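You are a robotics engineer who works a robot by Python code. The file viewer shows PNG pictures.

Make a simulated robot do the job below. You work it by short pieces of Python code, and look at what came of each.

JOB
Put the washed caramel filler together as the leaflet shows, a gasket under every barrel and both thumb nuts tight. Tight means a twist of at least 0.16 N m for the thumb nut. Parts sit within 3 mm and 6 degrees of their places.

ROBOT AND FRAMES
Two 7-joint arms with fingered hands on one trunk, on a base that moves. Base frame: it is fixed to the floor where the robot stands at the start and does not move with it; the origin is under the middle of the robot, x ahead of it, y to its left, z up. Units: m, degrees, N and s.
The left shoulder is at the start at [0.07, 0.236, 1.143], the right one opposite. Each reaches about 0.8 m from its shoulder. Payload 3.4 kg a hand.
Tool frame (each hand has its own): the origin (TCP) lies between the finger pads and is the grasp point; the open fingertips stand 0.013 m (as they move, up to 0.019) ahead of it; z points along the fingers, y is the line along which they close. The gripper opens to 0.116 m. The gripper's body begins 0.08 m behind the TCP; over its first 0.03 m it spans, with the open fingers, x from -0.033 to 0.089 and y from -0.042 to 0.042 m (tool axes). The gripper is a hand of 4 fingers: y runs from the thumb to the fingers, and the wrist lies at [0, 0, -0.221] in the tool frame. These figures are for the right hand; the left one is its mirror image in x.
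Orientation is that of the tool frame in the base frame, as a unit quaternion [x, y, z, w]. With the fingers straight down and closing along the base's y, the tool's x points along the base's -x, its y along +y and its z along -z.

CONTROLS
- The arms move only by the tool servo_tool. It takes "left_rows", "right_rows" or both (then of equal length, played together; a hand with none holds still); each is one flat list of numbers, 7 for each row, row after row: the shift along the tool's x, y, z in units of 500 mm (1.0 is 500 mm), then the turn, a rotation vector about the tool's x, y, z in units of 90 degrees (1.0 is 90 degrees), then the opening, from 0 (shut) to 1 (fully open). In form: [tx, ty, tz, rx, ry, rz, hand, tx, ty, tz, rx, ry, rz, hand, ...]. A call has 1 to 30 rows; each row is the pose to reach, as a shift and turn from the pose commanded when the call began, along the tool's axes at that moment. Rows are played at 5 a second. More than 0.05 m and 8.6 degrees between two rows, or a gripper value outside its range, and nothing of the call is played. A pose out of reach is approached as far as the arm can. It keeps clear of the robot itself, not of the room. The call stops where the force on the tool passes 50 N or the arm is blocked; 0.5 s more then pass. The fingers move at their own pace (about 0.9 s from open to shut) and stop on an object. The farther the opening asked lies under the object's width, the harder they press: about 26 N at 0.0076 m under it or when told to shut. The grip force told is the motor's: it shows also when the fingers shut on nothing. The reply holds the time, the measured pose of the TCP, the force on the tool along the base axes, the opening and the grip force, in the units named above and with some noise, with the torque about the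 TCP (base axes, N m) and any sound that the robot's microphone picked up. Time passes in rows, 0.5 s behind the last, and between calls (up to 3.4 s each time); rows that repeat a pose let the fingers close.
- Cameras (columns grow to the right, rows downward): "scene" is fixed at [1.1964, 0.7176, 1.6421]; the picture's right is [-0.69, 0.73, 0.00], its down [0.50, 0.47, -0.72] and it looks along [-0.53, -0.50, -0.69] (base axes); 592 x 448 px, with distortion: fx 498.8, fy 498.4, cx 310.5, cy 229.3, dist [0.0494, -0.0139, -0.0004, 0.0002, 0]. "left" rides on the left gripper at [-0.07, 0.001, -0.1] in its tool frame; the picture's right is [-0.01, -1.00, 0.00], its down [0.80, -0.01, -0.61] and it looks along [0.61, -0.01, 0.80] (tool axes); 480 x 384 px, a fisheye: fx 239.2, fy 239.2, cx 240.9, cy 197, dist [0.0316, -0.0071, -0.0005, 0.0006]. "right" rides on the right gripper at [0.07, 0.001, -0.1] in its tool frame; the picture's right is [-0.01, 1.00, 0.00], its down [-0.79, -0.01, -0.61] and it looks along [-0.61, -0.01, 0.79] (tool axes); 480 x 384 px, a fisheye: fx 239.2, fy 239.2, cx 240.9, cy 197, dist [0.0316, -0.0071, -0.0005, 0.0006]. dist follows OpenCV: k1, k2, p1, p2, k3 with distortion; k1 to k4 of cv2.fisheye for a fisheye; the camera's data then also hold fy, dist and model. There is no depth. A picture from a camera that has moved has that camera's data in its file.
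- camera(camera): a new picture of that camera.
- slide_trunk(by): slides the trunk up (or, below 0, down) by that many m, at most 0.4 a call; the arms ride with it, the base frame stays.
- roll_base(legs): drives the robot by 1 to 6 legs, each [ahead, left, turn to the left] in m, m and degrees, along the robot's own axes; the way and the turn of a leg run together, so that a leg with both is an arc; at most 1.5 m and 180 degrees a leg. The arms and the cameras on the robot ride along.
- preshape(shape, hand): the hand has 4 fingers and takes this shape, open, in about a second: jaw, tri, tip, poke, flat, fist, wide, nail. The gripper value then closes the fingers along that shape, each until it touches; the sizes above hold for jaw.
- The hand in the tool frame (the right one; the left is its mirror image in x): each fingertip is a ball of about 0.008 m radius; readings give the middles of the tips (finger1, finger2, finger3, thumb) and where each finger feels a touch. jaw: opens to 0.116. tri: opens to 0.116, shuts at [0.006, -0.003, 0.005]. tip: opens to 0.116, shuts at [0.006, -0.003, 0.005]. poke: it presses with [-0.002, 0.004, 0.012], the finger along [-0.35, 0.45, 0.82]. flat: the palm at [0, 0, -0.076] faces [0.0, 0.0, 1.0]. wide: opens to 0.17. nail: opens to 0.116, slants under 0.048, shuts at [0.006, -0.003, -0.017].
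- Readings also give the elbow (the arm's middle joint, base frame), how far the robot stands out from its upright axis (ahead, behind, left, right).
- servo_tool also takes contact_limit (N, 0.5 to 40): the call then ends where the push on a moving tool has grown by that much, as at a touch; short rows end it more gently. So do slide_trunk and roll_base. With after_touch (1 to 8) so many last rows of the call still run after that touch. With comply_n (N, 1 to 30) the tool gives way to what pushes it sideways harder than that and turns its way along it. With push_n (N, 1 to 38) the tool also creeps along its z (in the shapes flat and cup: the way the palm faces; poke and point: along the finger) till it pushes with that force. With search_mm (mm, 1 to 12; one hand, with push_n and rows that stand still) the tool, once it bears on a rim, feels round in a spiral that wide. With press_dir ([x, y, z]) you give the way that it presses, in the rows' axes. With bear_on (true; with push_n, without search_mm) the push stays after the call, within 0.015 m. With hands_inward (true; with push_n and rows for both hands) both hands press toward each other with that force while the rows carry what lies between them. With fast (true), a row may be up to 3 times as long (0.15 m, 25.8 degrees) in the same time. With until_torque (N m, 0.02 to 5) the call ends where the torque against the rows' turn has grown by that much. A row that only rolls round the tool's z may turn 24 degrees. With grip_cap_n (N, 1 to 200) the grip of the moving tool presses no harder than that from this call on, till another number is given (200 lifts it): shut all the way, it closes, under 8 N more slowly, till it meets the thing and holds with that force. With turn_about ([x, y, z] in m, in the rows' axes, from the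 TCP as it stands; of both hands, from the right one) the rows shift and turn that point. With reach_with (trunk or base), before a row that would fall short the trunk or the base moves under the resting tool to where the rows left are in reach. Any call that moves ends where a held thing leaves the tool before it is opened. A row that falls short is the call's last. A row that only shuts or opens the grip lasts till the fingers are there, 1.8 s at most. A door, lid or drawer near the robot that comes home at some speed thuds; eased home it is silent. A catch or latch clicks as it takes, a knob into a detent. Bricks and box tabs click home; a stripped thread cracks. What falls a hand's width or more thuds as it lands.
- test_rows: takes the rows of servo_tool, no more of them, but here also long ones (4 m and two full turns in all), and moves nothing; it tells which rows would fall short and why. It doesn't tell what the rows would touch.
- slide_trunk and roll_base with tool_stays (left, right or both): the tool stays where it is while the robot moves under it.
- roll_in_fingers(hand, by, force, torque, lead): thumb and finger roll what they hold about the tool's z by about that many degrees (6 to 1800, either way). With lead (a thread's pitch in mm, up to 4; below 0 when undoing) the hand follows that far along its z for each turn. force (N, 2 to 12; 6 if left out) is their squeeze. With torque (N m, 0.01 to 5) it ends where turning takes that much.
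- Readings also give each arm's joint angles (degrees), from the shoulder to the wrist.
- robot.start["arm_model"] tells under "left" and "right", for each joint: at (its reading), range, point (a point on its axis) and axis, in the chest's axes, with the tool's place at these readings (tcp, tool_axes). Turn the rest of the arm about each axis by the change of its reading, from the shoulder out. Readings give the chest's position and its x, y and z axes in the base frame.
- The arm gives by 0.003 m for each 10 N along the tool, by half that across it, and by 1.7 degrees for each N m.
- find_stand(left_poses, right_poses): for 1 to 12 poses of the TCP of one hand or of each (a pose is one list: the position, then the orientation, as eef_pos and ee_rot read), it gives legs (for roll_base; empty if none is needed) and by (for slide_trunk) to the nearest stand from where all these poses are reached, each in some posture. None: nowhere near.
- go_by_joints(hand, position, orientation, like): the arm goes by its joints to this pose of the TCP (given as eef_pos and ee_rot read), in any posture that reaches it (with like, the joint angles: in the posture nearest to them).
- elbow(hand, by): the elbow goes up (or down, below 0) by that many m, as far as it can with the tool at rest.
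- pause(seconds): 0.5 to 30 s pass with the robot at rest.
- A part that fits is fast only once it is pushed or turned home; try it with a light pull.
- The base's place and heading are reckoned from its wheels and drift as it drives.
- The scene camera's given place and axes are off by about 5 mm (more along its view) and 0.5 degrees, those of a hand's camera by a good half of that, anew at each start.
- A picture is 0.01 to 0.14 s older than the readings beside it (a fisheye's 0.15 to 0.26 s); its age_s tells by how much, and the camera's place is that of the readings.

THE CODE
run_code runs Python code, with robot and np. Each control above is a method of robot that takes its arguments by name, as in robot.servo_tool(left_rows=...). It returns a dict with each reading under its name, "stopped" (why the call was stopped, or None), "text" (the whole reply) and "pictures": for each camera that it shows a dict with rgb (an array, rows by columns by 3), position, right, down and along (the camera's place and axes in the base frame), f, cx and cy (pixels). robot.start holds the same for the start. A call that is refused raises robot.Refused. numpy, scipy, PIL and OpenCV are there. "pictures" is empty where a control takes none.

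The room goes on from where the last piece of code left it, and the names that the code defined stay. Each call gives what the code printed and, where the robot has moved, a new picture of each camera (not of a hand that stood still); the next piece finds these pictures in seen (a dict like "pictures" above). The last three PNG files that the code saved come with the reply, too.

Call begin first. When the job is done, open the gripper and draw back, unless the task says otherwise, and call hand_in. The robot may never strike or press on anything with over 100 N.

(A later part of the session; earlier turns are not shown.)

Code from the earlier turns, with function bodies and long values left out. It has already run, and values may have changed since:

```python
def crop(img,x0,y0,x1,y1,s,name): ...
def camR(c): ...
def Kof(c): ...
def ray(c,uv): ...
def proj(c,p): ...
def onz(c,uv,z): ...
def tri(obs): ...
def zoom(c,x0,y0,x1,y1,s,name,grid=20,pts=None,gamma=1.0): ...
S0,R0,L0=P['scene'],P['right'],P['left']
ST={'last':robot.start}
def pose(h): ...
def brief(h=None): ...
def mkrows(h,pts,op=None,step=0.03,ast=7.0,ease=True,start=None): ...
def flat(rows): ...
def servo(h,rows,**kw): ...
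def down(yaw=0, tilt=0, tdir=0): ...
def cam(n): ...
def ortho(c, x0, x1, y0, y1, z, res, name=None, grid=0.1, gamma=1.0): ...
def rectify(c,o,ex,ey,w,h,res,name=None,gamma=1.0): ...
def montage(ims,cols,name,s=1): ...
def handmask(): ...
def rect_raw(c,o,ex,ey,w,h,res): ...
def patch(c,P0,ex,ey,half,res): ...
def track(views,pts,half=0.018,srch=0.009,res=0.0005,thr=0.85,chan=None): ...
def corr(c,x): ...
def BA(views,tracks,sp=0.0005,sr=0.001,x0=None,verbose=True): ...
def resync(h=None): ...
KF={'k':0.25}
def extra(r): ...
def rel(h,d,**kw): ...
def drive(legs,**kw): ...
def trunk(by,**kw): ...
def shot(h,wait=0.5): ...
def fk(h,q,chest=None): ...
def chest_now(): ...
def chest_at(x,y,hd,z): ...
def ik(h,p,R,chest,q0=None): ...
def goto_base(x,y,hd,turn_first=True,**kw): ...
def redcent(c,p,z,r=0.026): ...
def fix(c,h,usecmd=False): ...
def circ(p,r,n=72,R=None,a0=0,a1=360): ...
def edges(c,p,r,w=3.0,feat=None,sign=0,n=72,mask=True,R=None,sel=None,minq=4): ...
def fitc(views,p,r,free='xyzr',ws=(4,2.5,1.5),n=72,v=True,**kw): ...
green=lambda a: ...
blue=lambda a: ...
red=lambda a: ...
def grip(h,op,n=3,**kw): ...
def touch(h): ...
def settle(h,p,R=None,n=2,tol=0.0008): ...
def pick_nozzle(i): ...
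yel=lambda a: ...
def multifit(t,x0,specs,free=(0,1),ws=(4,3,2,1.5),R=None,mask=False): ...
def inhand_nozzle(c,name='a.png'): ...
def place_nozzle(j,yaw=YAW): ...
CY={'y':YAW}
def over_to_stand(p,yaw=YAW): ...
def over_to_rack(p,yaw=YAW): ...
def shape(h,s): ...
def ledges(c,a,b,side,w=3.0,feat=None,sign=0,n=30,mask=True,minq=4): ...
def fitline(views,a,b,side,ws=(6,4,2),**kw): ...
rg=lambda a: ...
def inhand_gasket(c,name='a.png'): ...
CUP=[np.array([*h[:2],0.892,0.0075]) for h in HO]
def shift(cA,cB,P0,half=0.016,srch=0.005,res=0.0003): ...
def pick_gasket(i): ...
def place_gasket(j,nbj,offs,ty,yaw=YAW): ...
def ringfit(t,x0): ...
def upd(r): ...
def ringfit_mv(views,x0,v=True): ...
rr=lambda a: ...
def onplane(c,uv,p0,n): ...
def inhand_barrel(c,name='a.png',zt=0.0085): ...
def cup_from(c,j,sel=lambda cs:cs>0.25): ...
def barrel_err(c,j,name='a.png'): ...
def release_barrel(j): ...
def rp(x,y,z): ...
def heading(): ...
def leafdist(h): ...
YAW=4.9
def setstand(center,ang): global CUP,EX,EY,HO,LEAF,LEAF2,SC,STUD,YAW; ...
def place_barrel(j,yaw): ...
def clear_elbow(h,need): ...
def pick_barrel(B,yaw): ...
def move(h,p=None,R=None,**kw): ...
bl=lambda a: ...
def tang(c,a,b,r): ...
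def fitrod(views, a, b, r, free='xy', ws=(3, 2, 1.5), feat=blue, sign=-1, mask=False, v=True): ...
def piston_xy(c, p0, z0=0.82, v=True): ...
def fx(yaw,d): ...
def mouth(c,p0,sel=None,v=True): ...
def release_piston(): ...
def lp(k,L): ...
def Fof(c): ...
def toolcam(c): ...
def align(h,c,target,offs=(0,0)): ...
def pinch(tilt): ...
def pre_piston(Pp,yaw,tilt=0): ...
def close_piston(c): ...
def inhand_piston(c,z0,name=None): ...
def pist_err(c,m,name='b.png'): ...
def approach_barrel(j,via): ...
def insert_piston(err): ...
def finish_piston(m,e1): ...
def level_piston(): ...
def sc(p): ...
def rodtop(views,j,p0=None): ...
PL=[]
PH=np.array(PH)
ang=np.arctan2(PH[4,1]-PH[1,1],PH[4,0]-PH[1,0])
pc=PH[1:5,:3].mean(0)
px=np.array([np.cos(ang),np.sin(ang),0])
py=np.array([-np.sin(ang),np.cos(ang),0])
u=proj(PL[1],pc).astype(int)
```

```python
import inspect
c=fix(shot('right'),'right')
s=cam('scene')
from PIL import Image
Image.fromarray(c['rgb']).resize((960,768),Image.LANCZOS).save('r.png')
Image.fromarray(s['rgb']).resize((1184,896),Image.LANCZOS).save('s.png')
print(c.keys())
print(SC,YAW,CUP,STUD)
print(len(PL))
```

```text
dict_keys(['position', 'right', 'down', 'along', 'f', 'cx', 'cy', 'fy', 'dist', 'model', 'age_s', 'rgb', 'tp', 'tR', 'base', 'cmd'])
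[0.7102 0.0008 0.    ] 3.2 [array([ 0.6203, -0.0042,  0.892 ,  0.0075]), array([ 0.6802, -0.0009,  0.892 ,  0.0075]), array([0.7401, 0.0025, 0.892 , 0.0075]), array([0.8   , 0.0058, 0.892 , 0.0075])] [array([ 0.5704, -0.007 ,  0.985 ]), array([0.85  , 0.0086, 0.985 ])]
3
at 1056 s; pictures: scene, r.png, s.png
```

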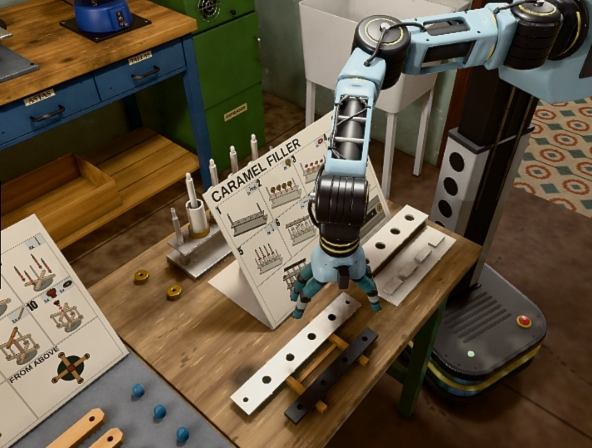

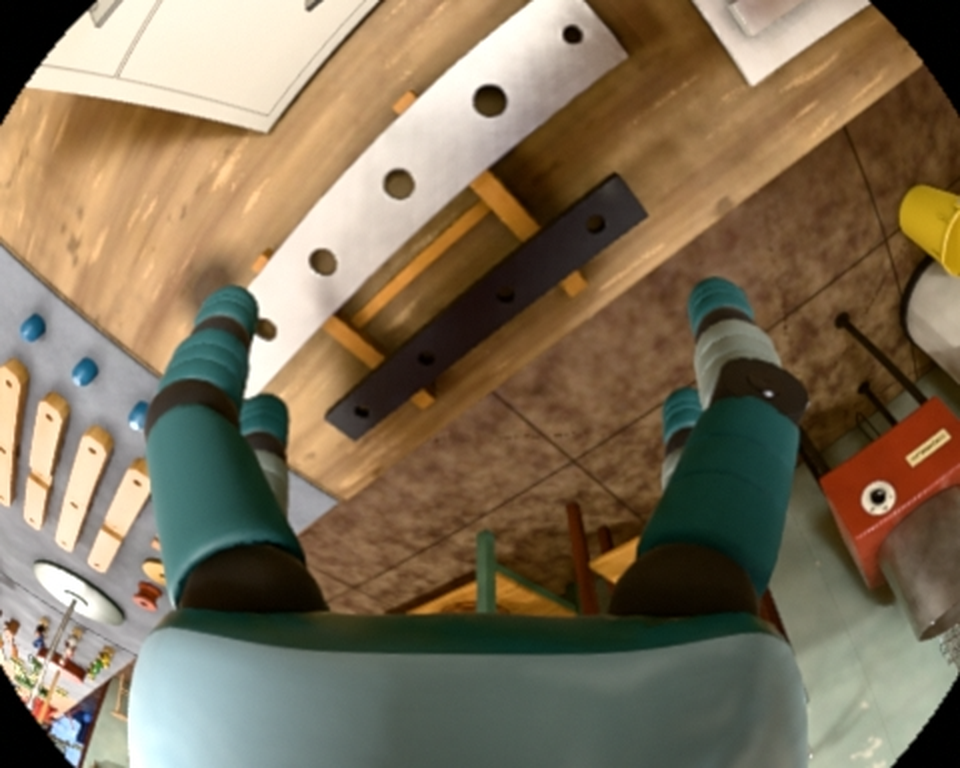

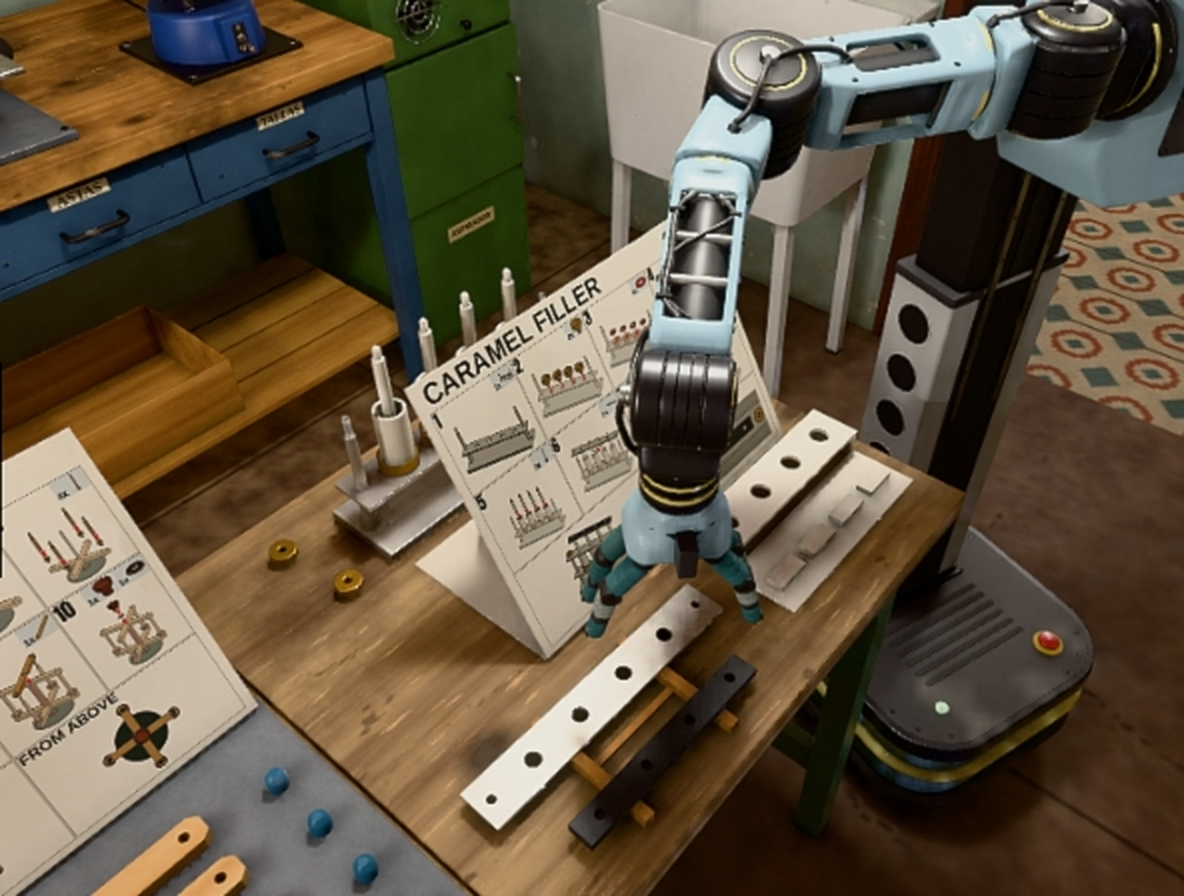

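```python
print(type(S0), S0.keys() if isinstance(S0,dict) else S0.shape)
zoom(S0,200,110,400,335,5,'leaf.png',grid=1000)
ch=chest_now(); print(ch)
print(robot.start['arm_model']['right'])
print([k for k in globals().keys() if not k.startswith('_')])
```

```text
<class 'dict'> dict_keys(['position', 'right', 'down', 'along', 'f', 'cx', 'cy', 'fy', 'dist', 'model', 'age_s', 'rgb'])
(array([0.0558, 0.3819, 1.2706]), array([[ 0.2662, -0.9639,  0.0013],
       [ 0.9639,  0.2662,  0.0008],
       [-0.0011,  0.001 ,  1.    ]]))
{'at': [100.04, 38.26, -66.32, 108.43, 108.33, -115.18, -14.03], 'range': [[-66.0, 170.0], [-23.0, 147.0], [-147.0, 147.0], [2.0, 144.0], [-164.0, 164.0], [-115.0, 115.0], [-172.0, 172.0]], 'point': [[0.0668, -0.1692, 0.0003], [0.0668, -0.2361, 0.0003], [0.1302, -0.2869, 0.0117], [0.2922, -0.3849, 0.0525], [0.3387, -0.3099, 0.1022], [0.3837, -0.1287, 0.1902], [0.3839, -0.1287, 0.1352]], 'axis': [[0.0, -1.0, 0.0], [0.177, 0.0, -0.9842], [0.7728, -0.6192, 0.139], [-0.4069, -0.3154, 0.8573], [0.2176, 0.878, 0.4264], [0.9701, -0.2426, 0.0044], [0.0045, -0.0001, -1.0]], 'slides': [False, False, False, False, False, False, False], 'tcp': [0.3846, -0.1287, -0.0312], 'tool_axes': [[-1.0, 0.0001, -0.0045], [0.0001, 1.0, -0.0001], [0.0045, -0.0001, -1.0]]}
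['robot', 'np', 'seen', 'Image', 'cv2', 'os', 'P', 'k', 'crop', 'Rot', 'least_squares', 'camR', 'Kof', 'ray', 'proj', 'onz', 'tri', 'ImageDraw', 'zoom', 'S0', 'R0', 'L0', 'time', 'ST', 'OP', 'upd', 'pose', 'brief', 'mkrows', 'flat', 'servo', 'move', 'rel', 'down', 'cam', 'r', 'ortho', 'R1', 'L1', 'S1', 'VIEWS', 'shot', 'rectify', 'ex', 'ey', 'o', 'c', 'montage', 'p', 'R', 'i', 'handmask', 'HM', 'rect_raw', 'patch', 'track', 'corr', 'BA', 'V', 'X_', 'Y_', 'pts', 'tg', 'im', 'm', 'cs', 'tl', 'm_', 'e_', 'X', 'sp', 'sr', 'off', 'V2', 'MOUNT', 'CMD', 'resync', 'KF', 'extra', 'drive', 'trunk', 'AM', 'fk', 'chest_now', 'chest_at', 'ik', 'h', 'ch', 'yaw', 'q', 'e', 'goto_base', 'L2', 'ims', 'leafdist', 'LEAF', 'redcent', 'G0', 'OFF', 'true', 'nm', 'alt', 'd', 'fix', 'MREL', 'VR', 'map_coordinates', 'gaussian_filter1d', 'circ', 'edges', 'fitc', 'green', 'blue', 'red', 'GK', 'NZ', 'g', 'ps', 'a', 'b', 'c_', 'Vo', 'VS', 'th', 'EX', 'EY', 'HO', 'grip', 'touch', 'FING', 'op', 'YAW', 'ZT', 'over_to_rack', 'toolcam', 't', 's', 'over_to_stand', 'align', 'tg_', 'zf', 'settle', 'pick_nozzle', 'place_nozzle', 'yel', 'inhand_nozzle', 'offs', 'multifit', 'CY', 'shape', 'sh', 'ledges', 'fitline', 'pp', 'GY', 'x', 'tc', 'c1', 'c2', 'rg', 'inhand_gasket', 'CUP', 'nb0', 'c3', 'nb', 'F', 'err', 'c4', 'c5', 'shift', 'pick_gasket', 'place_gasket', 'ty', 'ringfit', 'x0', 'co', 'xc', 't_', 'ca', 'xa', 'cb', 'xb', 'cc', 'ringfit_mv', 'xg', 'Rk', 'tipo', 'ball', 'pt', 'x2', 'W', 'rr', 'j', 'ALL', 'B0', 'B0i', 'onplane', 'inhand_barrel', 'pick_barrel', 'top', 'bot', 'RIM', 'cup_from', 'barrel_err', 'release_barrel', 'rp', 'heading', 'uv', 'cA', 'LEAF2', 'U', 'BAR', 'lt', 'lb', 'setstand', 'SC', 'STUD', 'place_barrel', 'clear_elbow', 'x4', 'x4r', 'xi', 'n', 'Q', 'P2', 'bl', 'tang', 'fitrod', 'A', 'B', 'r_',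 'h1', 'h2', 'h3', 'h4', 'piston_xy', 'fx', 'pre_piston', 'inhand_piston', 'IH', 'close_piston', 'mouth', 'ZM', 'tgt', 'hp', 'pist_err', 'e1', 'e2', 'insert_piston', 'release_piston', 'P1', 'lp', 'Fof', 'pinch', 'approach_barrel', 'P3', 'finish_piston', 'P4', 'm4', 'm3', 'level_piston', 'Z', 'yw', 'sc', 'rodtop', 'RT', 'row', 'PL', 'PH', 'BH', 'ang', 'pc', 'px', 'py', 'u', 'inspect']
at 1056 s; pictures: leaf.png
```

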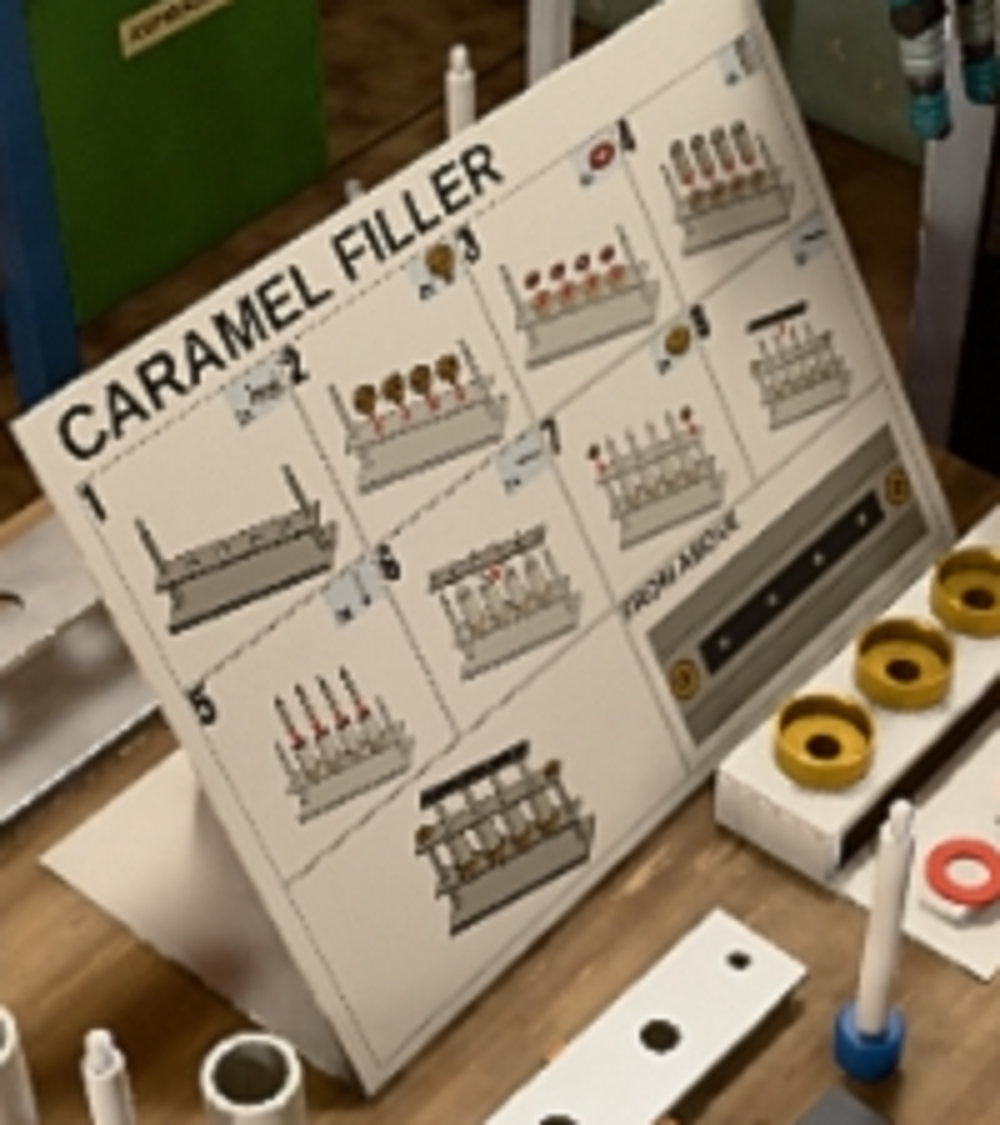

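```python
zoom(c,100,0,340,230,5,'z0.png',grid=1000)
KF['k']=0.3
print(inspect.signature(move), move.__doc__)
trunk(-0.07, tool_stays='right')
resync('right') if 'h' in str(inspect.signature(resync)) else resync()
brief('right'); print(leafdist('right'))
ch=chest_now()
for z in (0.95,0.90,0.838):
    print(z, ik('right',np.array([0.8355,0.3396,z]),down(1.5),ch))
```

```text
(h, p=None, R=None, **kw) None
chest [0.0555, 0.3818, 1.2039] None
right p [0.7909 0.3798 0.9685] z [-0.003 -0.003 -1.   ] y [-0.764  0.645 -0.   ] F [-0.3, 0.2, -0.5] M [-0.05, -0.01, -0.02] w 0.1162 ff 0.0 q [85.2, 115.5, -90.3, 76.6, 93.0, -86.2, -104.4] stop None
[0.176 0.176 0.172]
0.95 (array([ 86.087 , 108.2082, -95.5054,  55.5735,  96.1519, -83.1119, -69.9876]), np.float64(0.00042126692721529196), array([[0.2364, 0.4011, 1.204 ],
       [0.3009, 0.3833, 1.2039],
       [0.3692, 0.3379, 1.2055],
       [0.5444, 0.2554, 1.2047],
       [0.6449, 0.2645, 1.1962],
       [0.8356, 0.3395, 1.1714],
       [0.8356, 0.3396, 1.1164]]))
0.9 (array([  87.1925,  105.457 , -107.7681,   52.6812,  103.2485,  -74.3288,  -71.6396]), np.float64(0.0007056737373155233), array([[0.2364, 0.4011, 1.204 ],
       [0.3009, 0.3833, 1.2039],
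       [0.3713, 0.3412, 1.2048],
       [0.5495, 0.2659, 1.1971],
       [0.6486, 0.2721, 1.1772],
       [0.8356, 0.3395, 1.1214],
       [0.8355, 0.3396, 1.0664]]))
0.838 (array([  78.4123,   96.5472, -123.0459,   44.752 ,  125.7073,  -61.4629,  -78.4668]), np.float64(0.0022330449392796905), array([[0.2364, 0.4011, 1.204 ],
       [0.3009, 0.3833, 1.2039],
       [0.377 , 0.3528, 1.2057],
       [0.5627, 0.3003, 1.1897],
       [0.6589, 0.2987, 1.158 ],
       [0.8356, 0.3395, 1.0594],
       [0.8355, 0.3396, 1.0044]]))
at 1058 s; pictures: scene, left, z0.png
```

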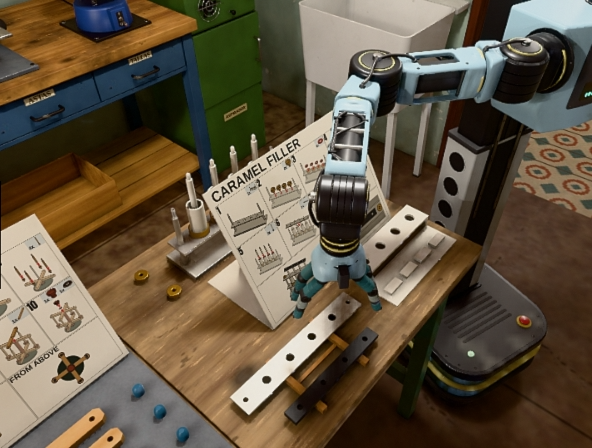

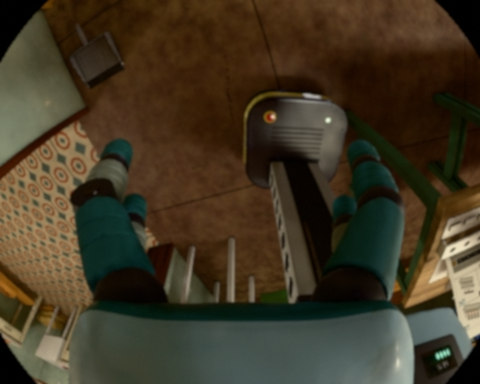

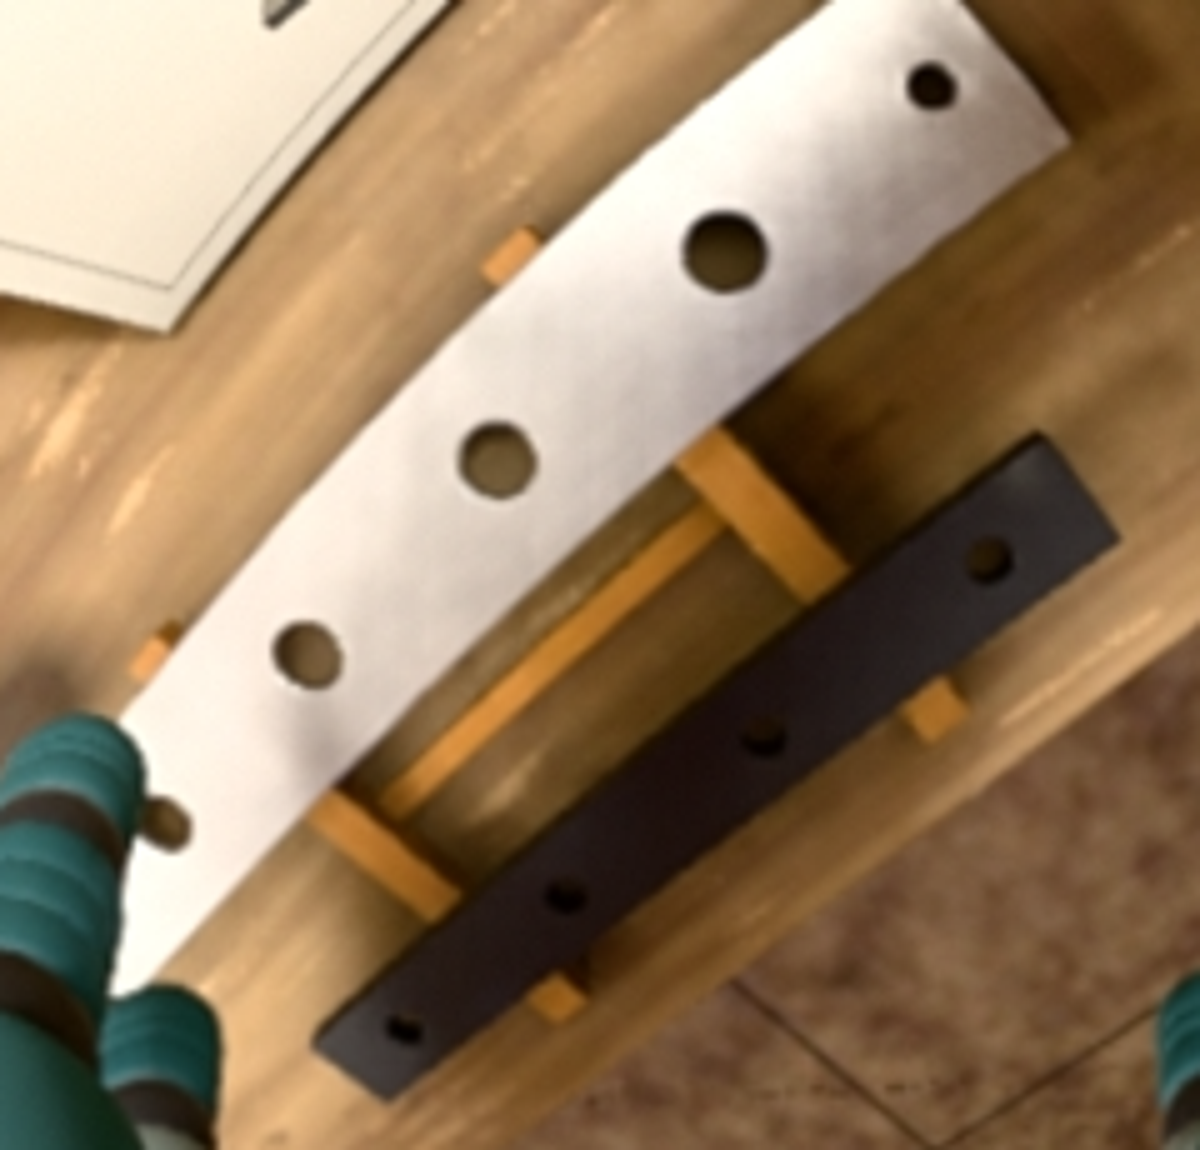

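```python
move('right',np.array([0.8355,0.3396,0.95]),down(1.5),op=0.6)
CY['y']=1.5
move('right',np.array([0.8355,0.3396,0.895]),down(1.5),op=0.6,contact_limit=5)
brief('right'); print(leafdist('right'))
c=fix(shot('right'),'right'); PL.append(c)
pts=[pc+px*d for d in (-0.14,-0.09,-0.03,0.03,0.09,0.14)]
for p in pts: p[2]=0.835
zoom(c,90,0,390,300,4,'z1.png',grid=1000,pts=pts)
for d in (-0.09,-0.03,0.03,0.09):
    p=pc+px*d; p[2]=0.835
    try:
        print(d, fitc(PL,p,0.0078,free='xyzr',feat=blue,sign=1))
    except Exception as e: print(d,e)
```

```text
move err 0.0009 0.4 right p [0.8358 0.3404 0.9499] z [-0.     0.002 -1.   ] y [-0.032  0.999  0.002] F [-0.1, -0.4, -0.2] M [-0.01, 0.0, 0.02] w 0.0691 ff 0.0 q [84.0, 108.7, -94.4, 56.2, 97.4, -82.6, -70.4] stop None
  move err 0.0017 0.4 right p [0.8369 0.3401 0.8958] z [-0.     0.002 -1.   ] y [-0.032  0.999  0.002] F [-0.2, -0.4, -0.3] M [-0.02, -0.02, 0.0] w 0.0692 ff 0.0 q [85.3, 105.7, -107.0, 53.0, 104.4, -73.6, -72.2] stop None
right p [0.8369 0.3401 0.8958] z [-0.     0.002 -1.   ] y [-0.032  0.999  0.002] F [-0.2, -0.4, -0.3] M [-0.02, -0.02, 0.0] w 0.0692 ff 0.0 q [85.3, 105.7, -107.0, 53.0, 104.4, -73.6, -72.2] stop None
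[0.196 0.196 0.1  ]
fit [0.7455 0.3373 0.8354 0.0078] n 269 med px 0.22
-0.09 [0.7455 0.3373 0.8354 0.0078]
fit [0.8054 0.339  0.8349 0.0079] n 292 med px 0.31
-0.03 [0.8054 0.339  0.8349 0.0079]
fit [0.8656 0.3404 0.835  0.0079] n 290 med px 0.22
0.03 [0.8656 0.3404 0.835  0.0079]
fit [0.9227 0.3419 0.8385 0.0075] n 148 med px 0.19
0.09 [0.9227 0.3419 0.8385 0.0075]
at 1063 s; pictures: scene, right, z1.png
```

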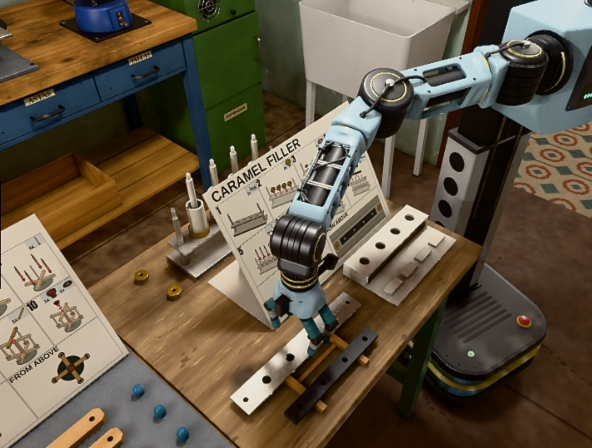

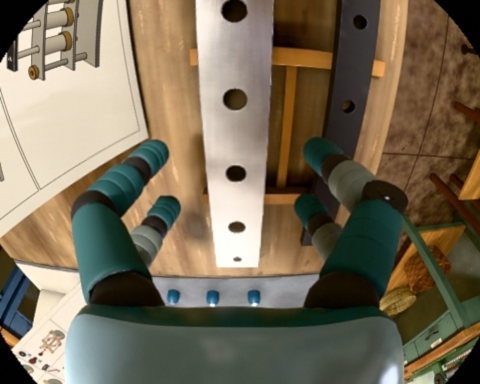

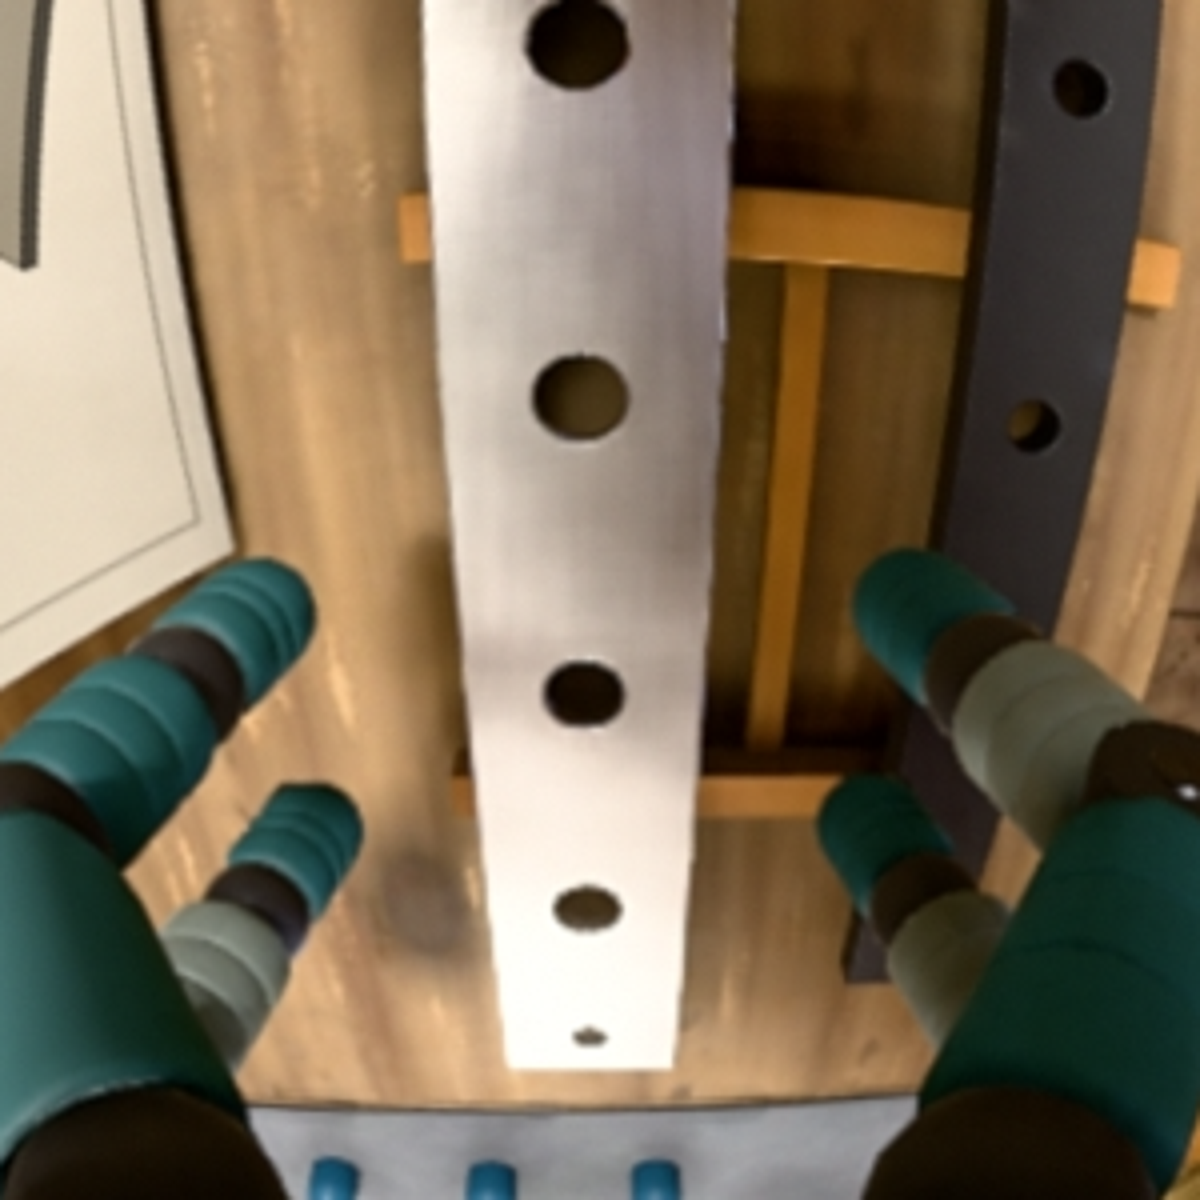

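```python
move('right',np.array([0.8355,0.3396,0.856]),down(1.5),op=0.485,contact_limit=4)
c=fix(shot('right'),'right'); PL.append(c)
tc=toolcam(c)
F=Fof(c); print(F)
print(c['tp'], ST['last']['right_fingertips'])
for d in (-0.03,0.03,0.09):
    p=pc+px*d; p[2]=0.835
    print(d, fitc([c],p,0.0079,free='xyz',feat=blue,sign=1,v=False), fitc([c],p,0.0079,free='xy',feat=blue,sign=1,v=False))
zoom(c,90,0,390,300,4,'z1.png',grid=1000)
```

```text
move err 0.0015 0.3 right p [0.8364 0.3407 0.8565] z [-0.     0.004 -1.   ] y [-0.024  1.     0.004] F [-0.1, -0.3, 0.5] M [-0.02, 0.02, 0.02] w 0.0561 ff 0.1 q [86.2, 101.5, -118.8, 48.7, 113.5, -66.6, -74.7] stop None
Rotation.from_matrix(array([[ 0.9997, -0.0241,  0.    ],
                            [ 0.0241,  0.9997,  0.    ],
                            [ 0.    ,  0.    ,  1.    ]]))
[0.8369 0.3407 0.8566] [[0.0187, 0.035, 0.0038], [-0.0179, 0.0367, 0.0056], [-0.0183, -0.0356, 0.0052], [0.018, -0.0363, 0.0038]]
-0.03 [0.8041 0.339  0.8384 0.0079] [0.8053 0.3391 0.835  0.0079]
0.03 [0.8631 0.3404 0.8381 0.0079] [0.8656 0.3403 0.835  0.0079]
0.09 [0.9269 0.3421 0.8342 0.0079] [0.9259 0.3421 0.835  0.0079]
at 1066 s; pictures: scene, right, z1.png
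```

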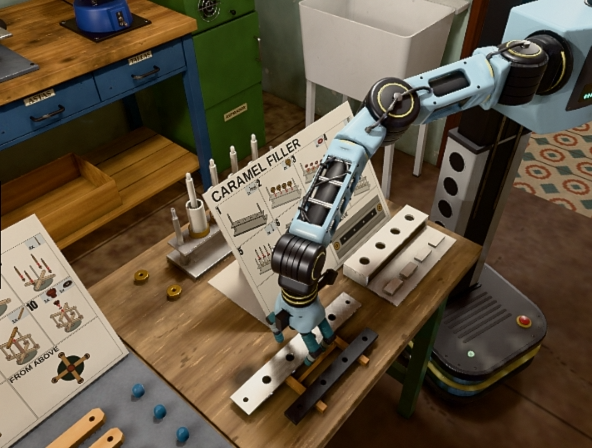

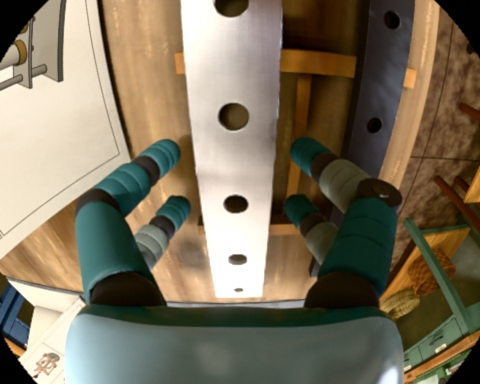

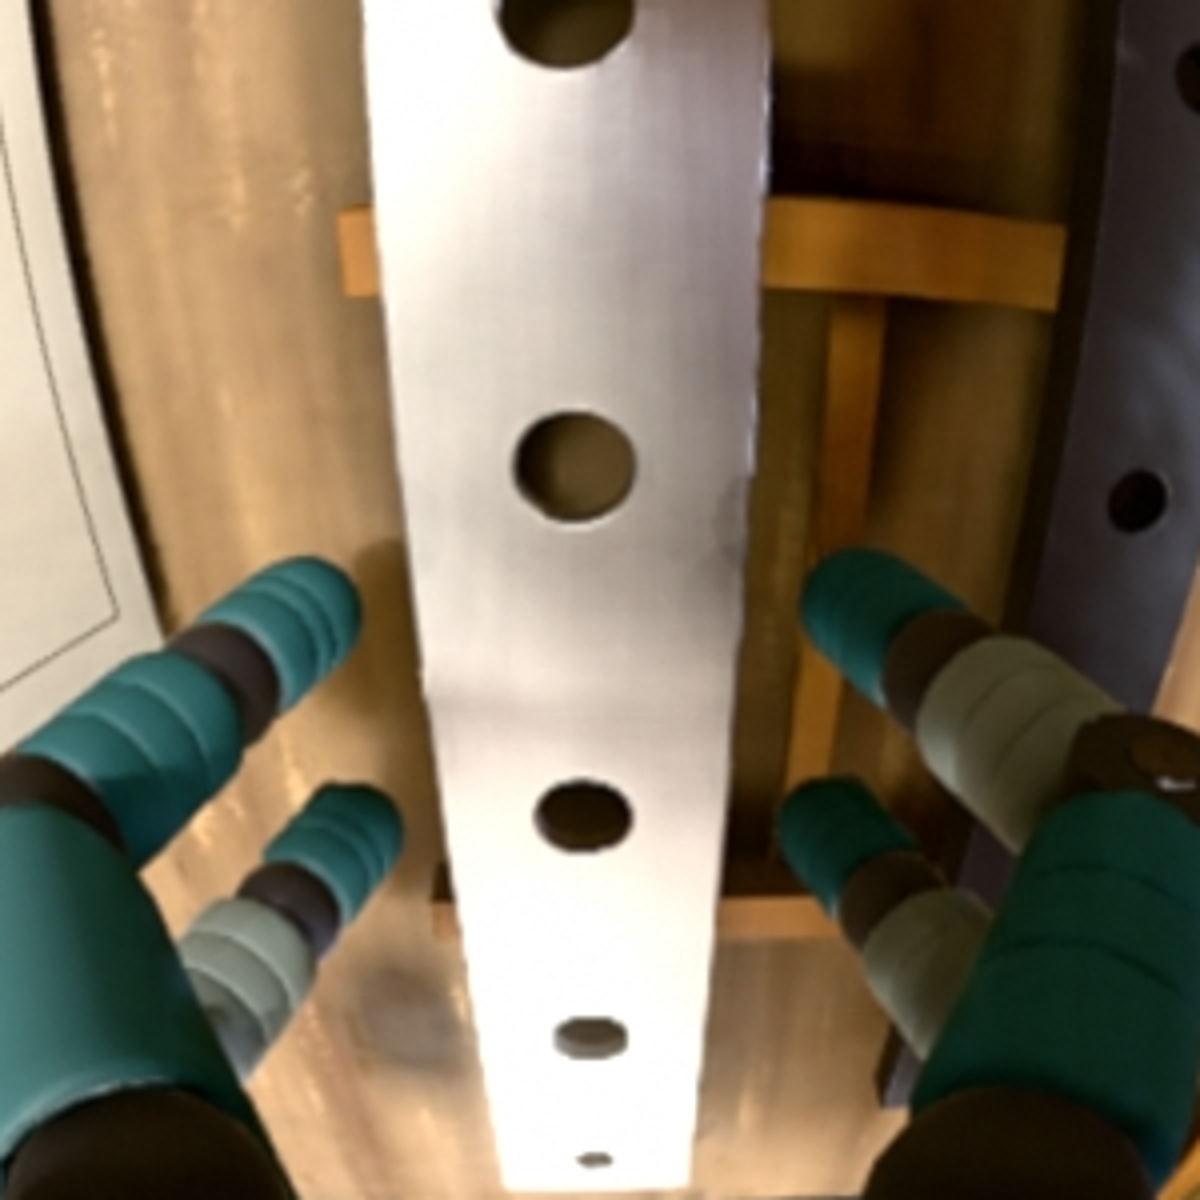

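```python
KF['k']=0
rel('right',np.array([-0.0012,-0.0009,-0.008]))
try:
    rel('right',np.array([0,0,-0.0108]),contact_limit=3,step=0.003)
except Exception as e: print('EXC',e)
brief('right'); print(touch('right'))
c=fix(shot('right'),'right'); PL.append(c)
print(c['tp'])
for d in (-0.03,0.03,0.09):
    p=pc+px*d; p[2]=0.835
    print(d, fitc([c],p,0.0079,free='xy',feat=blue,sign=1,v=False))
zoom(c,90,0,390,300,4,'z1.png',grid=1000)
```

```text
move err 0.0016 0.2 right p [0.8353 0.338  0.8492] z [-0.     0.004 -1.   ] y [-0.024  1.     0.004] F [0.2, -0.4, -0.4] M [-0.03, 0.0, 0.01] w 0.0561 ff 0.0 q [86.2, 101.1, -121.1, 48.5, 115.4, -65.1, -75.3] stop None
  move err 0.0008 0.3 right p [0.8346 0.3392 0.8381] z [-0.     0.004 -1.   ] y [-0.022  1.     0.004] F [0.2, -0.1, 1.1] M [0.06, -0.02, -0.03] w 0.0561 ff 0.1 q [86.5, 99.2, -125.4, 46.8, 119.5, -63.1, -76.6] stop None
right p [0.8346 0.3392 0.8381] z [-0.     0.004 -1.   ] y [-0.022  1.     0.004] F [0.2, -0.1, 1.1] M [0.06, -0.02, -0.03] w 0.0561 ff 0.1 q [86.5, 99.2, -125.4, 46.8, 119.5, -63.1, -76.6] stop None
{'right_touch': [None, [-0.0192, 0.0388, 0.0134], None, None]}
[0.8344 0.3392 0.8385]
-0.03 [0.8048 0.339  0.835  0.0079]
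0.03 [0.8655 0.3404 0.835  0.0079]
0.09 [0.9262 0.3419 0.835  0.0079]
at 1069 s; pictures: scene, right, z1.png
```

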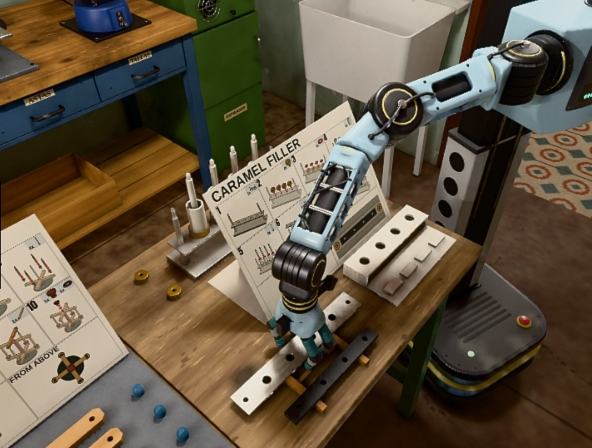

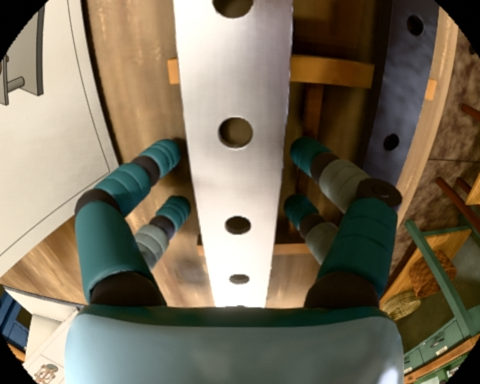

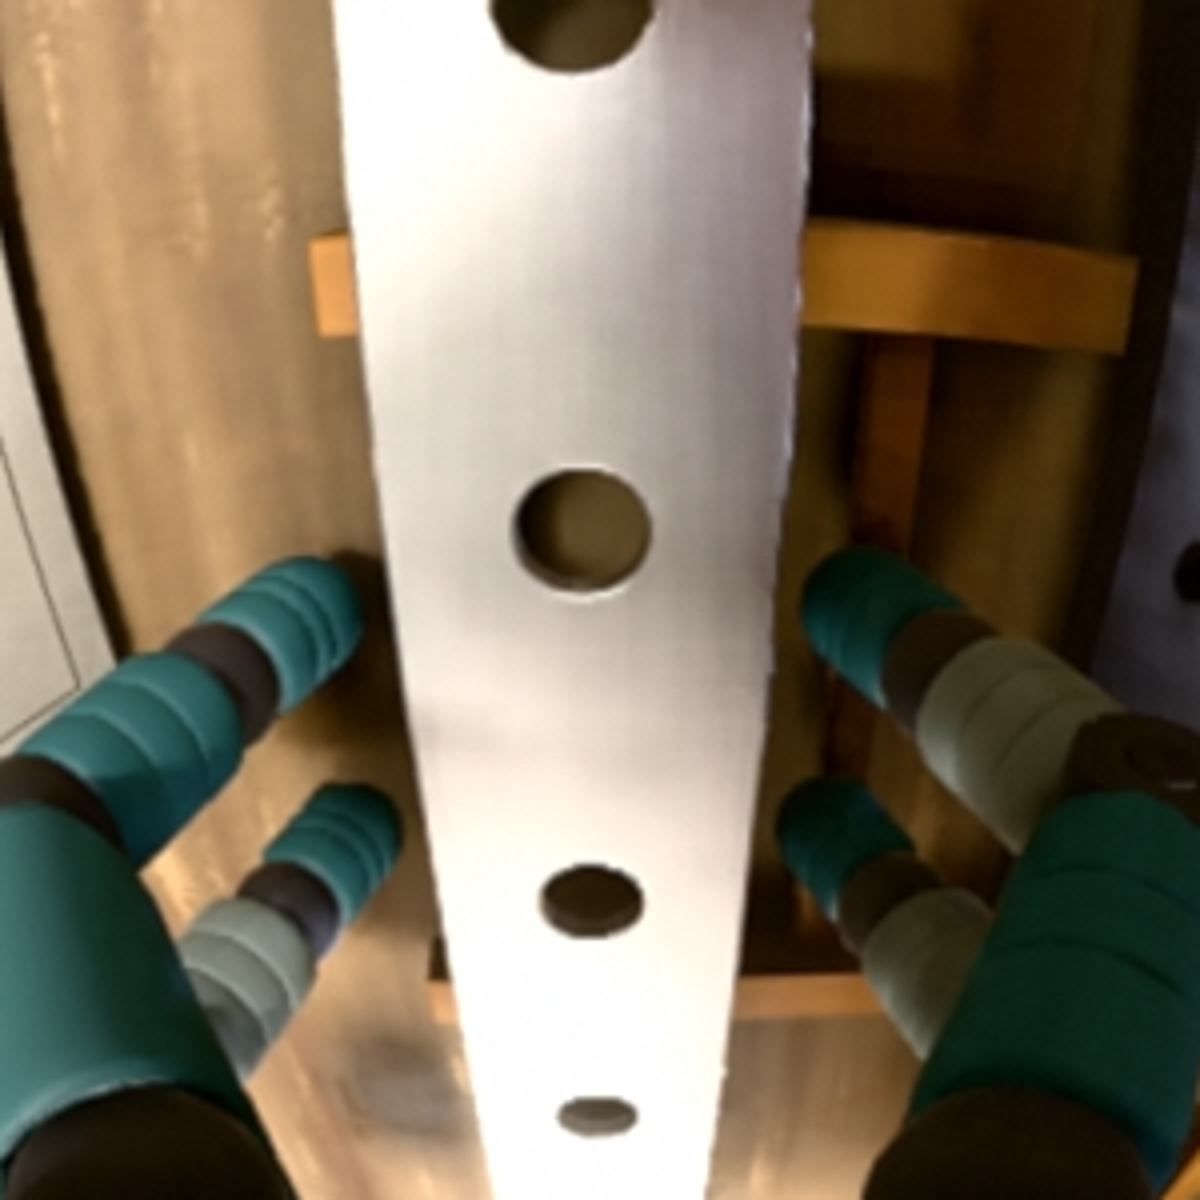

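```python
grip('right',0.38,n=4,grip_cap_n=7)
brief('right'); print(touch('right'))
grip('right',0.25,n=4,grip_cap_n=22)
brief('right'); print(touch('right')); print(ST['last']['right_fingertips'])
c=fix(shot('right'),'right')
print(c['tp'])
for d in (-0.03,0.03,0.09):
    p=pc+px*d; p[2]=0.835
    print(d, fitc([c],p,0.0079,free='xy',feat=blue,sign=1,v=False))
zoom(c,90,0,390,300,4,'z1.png',grid=1000)
```

```text
right p [0.8338 0.3401 0.8377] z [-0.     0.004 -1.   ] y [-0.022  1.     0.004] F [0.2, 0.2, -0.2] M [0.04, 0.01, 0.0] w 0.0454 ff 3.9 q [86.4, 99.2, -125.6, 46.8, 119.6, -63.0, -76.6] stop None
{'right_touch': [[0.0181, 0.0235, 0.0034], [-0.0187, 0.0245, 0.0042], [-0.0194, -0.0238, 0.0043], [0.0191, -0.0244, 0.0043]]}
right p [0.8338 0.3399 0.8375] z [-0.     0.004 -1.   ] y [-0.024  1.     0.004] F [0.7, -0.3, 0.4] M [0.04, -0.06, 0.01] w 0.0439 ff 22.3 q [86.4, 99.2, -125.6, 46.9, 119.6, -63.0, -76.6] stop None
{'right_touch': [[0.018, 0.024, 0.0035], [-0.0191, 0.0238, 0.0044], [-0.0192, -0.0239, 0.0042], [0.0191, -0.0239, 0.0039]]}
[[0.0192, 0.0286, 0.0029], [-0.0198, 0.0292, 0.0037], [-0.0194, -0.0277, 0.0043], [0.0172, -0.0283, 0.0039]]
[0.8341 0.3396 0.837 ]
-0.03 [0.8043 0.3393 0.835  0.0079]
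0.03 [0.8646 0.3411 0.835  0.0079]
0.09 [0.9248 0.3426 0.835  0.0079]
at 1072 s; pictures: scene, right, z1.png
```

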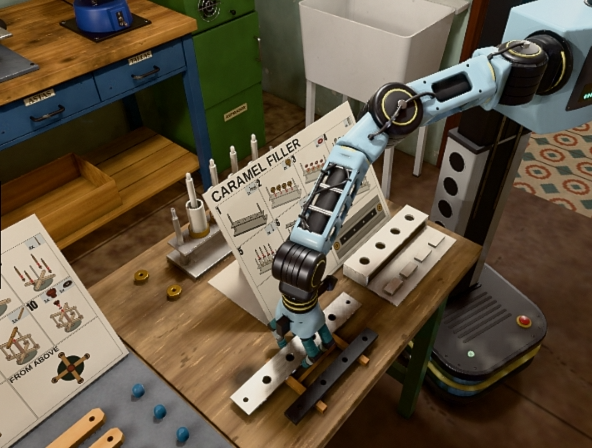

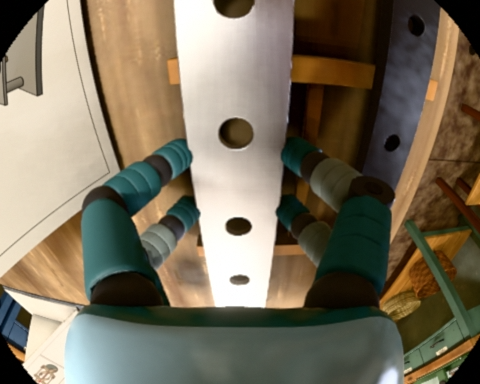

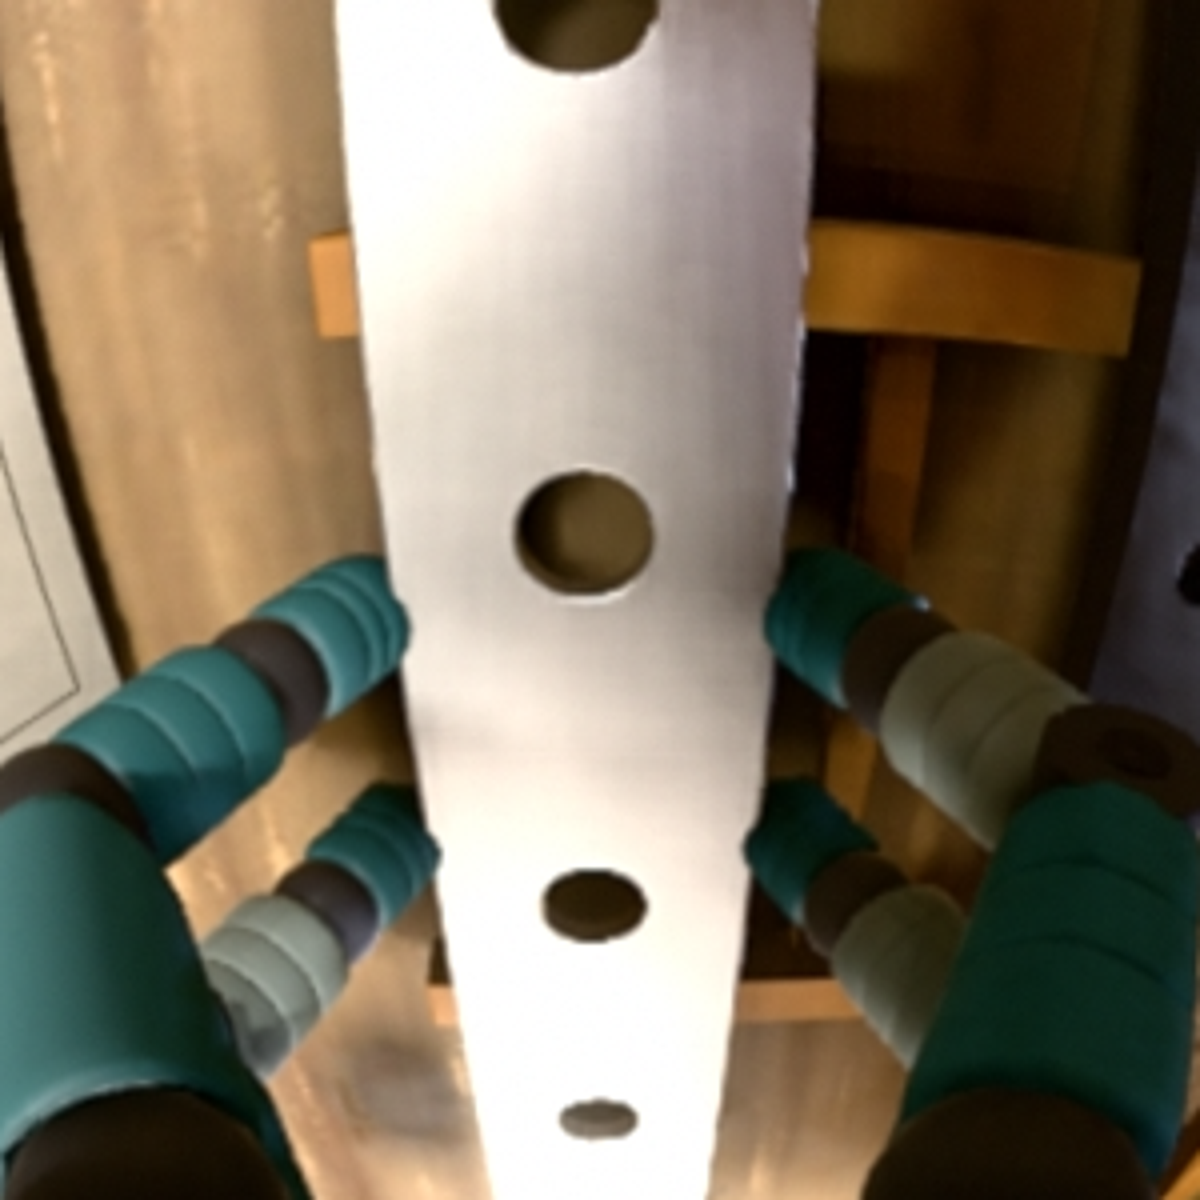

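```python
def plate_in_hand(c,v=True):
    tc=toolcam(c); out=[]
    for d in (-0.09,-0.03,0.03,0.09):
        p=np.array([d+0.001,0,-0.002])
        try:
            f=fitc([tc],p,0.0079,free='xy',feat=blue,sign=1,v=False); out.append(f)
        except Exception as e: out.append(np.full(4,np.nan))
    if v: print(np.round(np.array(out)*1000,2))
    return np.array(out)
H0=plate_in_hand(c)
rel('right',np.array([0,0,0.012]),step=0.003)
r=robot.pause(seconds=1.0); upd(r); print(r['right_mean force'], r['right_moment']); print(touch('right'))
c=fix(shot('right'),'right'); H1=plate_in_hand(c)
```

```text
[[-89.37   0.53  -2.     7.9 ]
 [-29.75   0.45  -2.     7.9 ]
 [ 30.51   0.83  -2.     7.9 ]
 [ 90.69   0.83  -2.     7.9 ]]
  move err 0.0019 0.1 right p [0.834  0.3399 0.8478] z [-0.     0.002 -1.   ] y [-0.024  1.     0.002] F [-0.8, 0.0, -2.2] M [0.03, -0.01, 0.03] w 0.0439 ff 21.8 q [85.8, 101.3, -120.5, 49.0, 115.0, -65.1, -74.9] stop None
[0.08, -0.21, -1.8] [0.0, 0.0, 0.05]
{'right_touch': [[0.0195, 0.0247, 0.0041], [-0.0189, 0.0241, 0.0037], [-0.0193, -0.0238, 0.0044], [0.0188, -0.0243, 0.0039]]}
[[-89.4    0.67  -2.     7.9 ]
 [-29.7    0.47  -2.     7.9 ]
 [ 30.4    0.77  -2.     7.9 ]
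 [ 90.06   0.89  -2.     7.9 ]]
at 1075 s; pictures: scene, right
```

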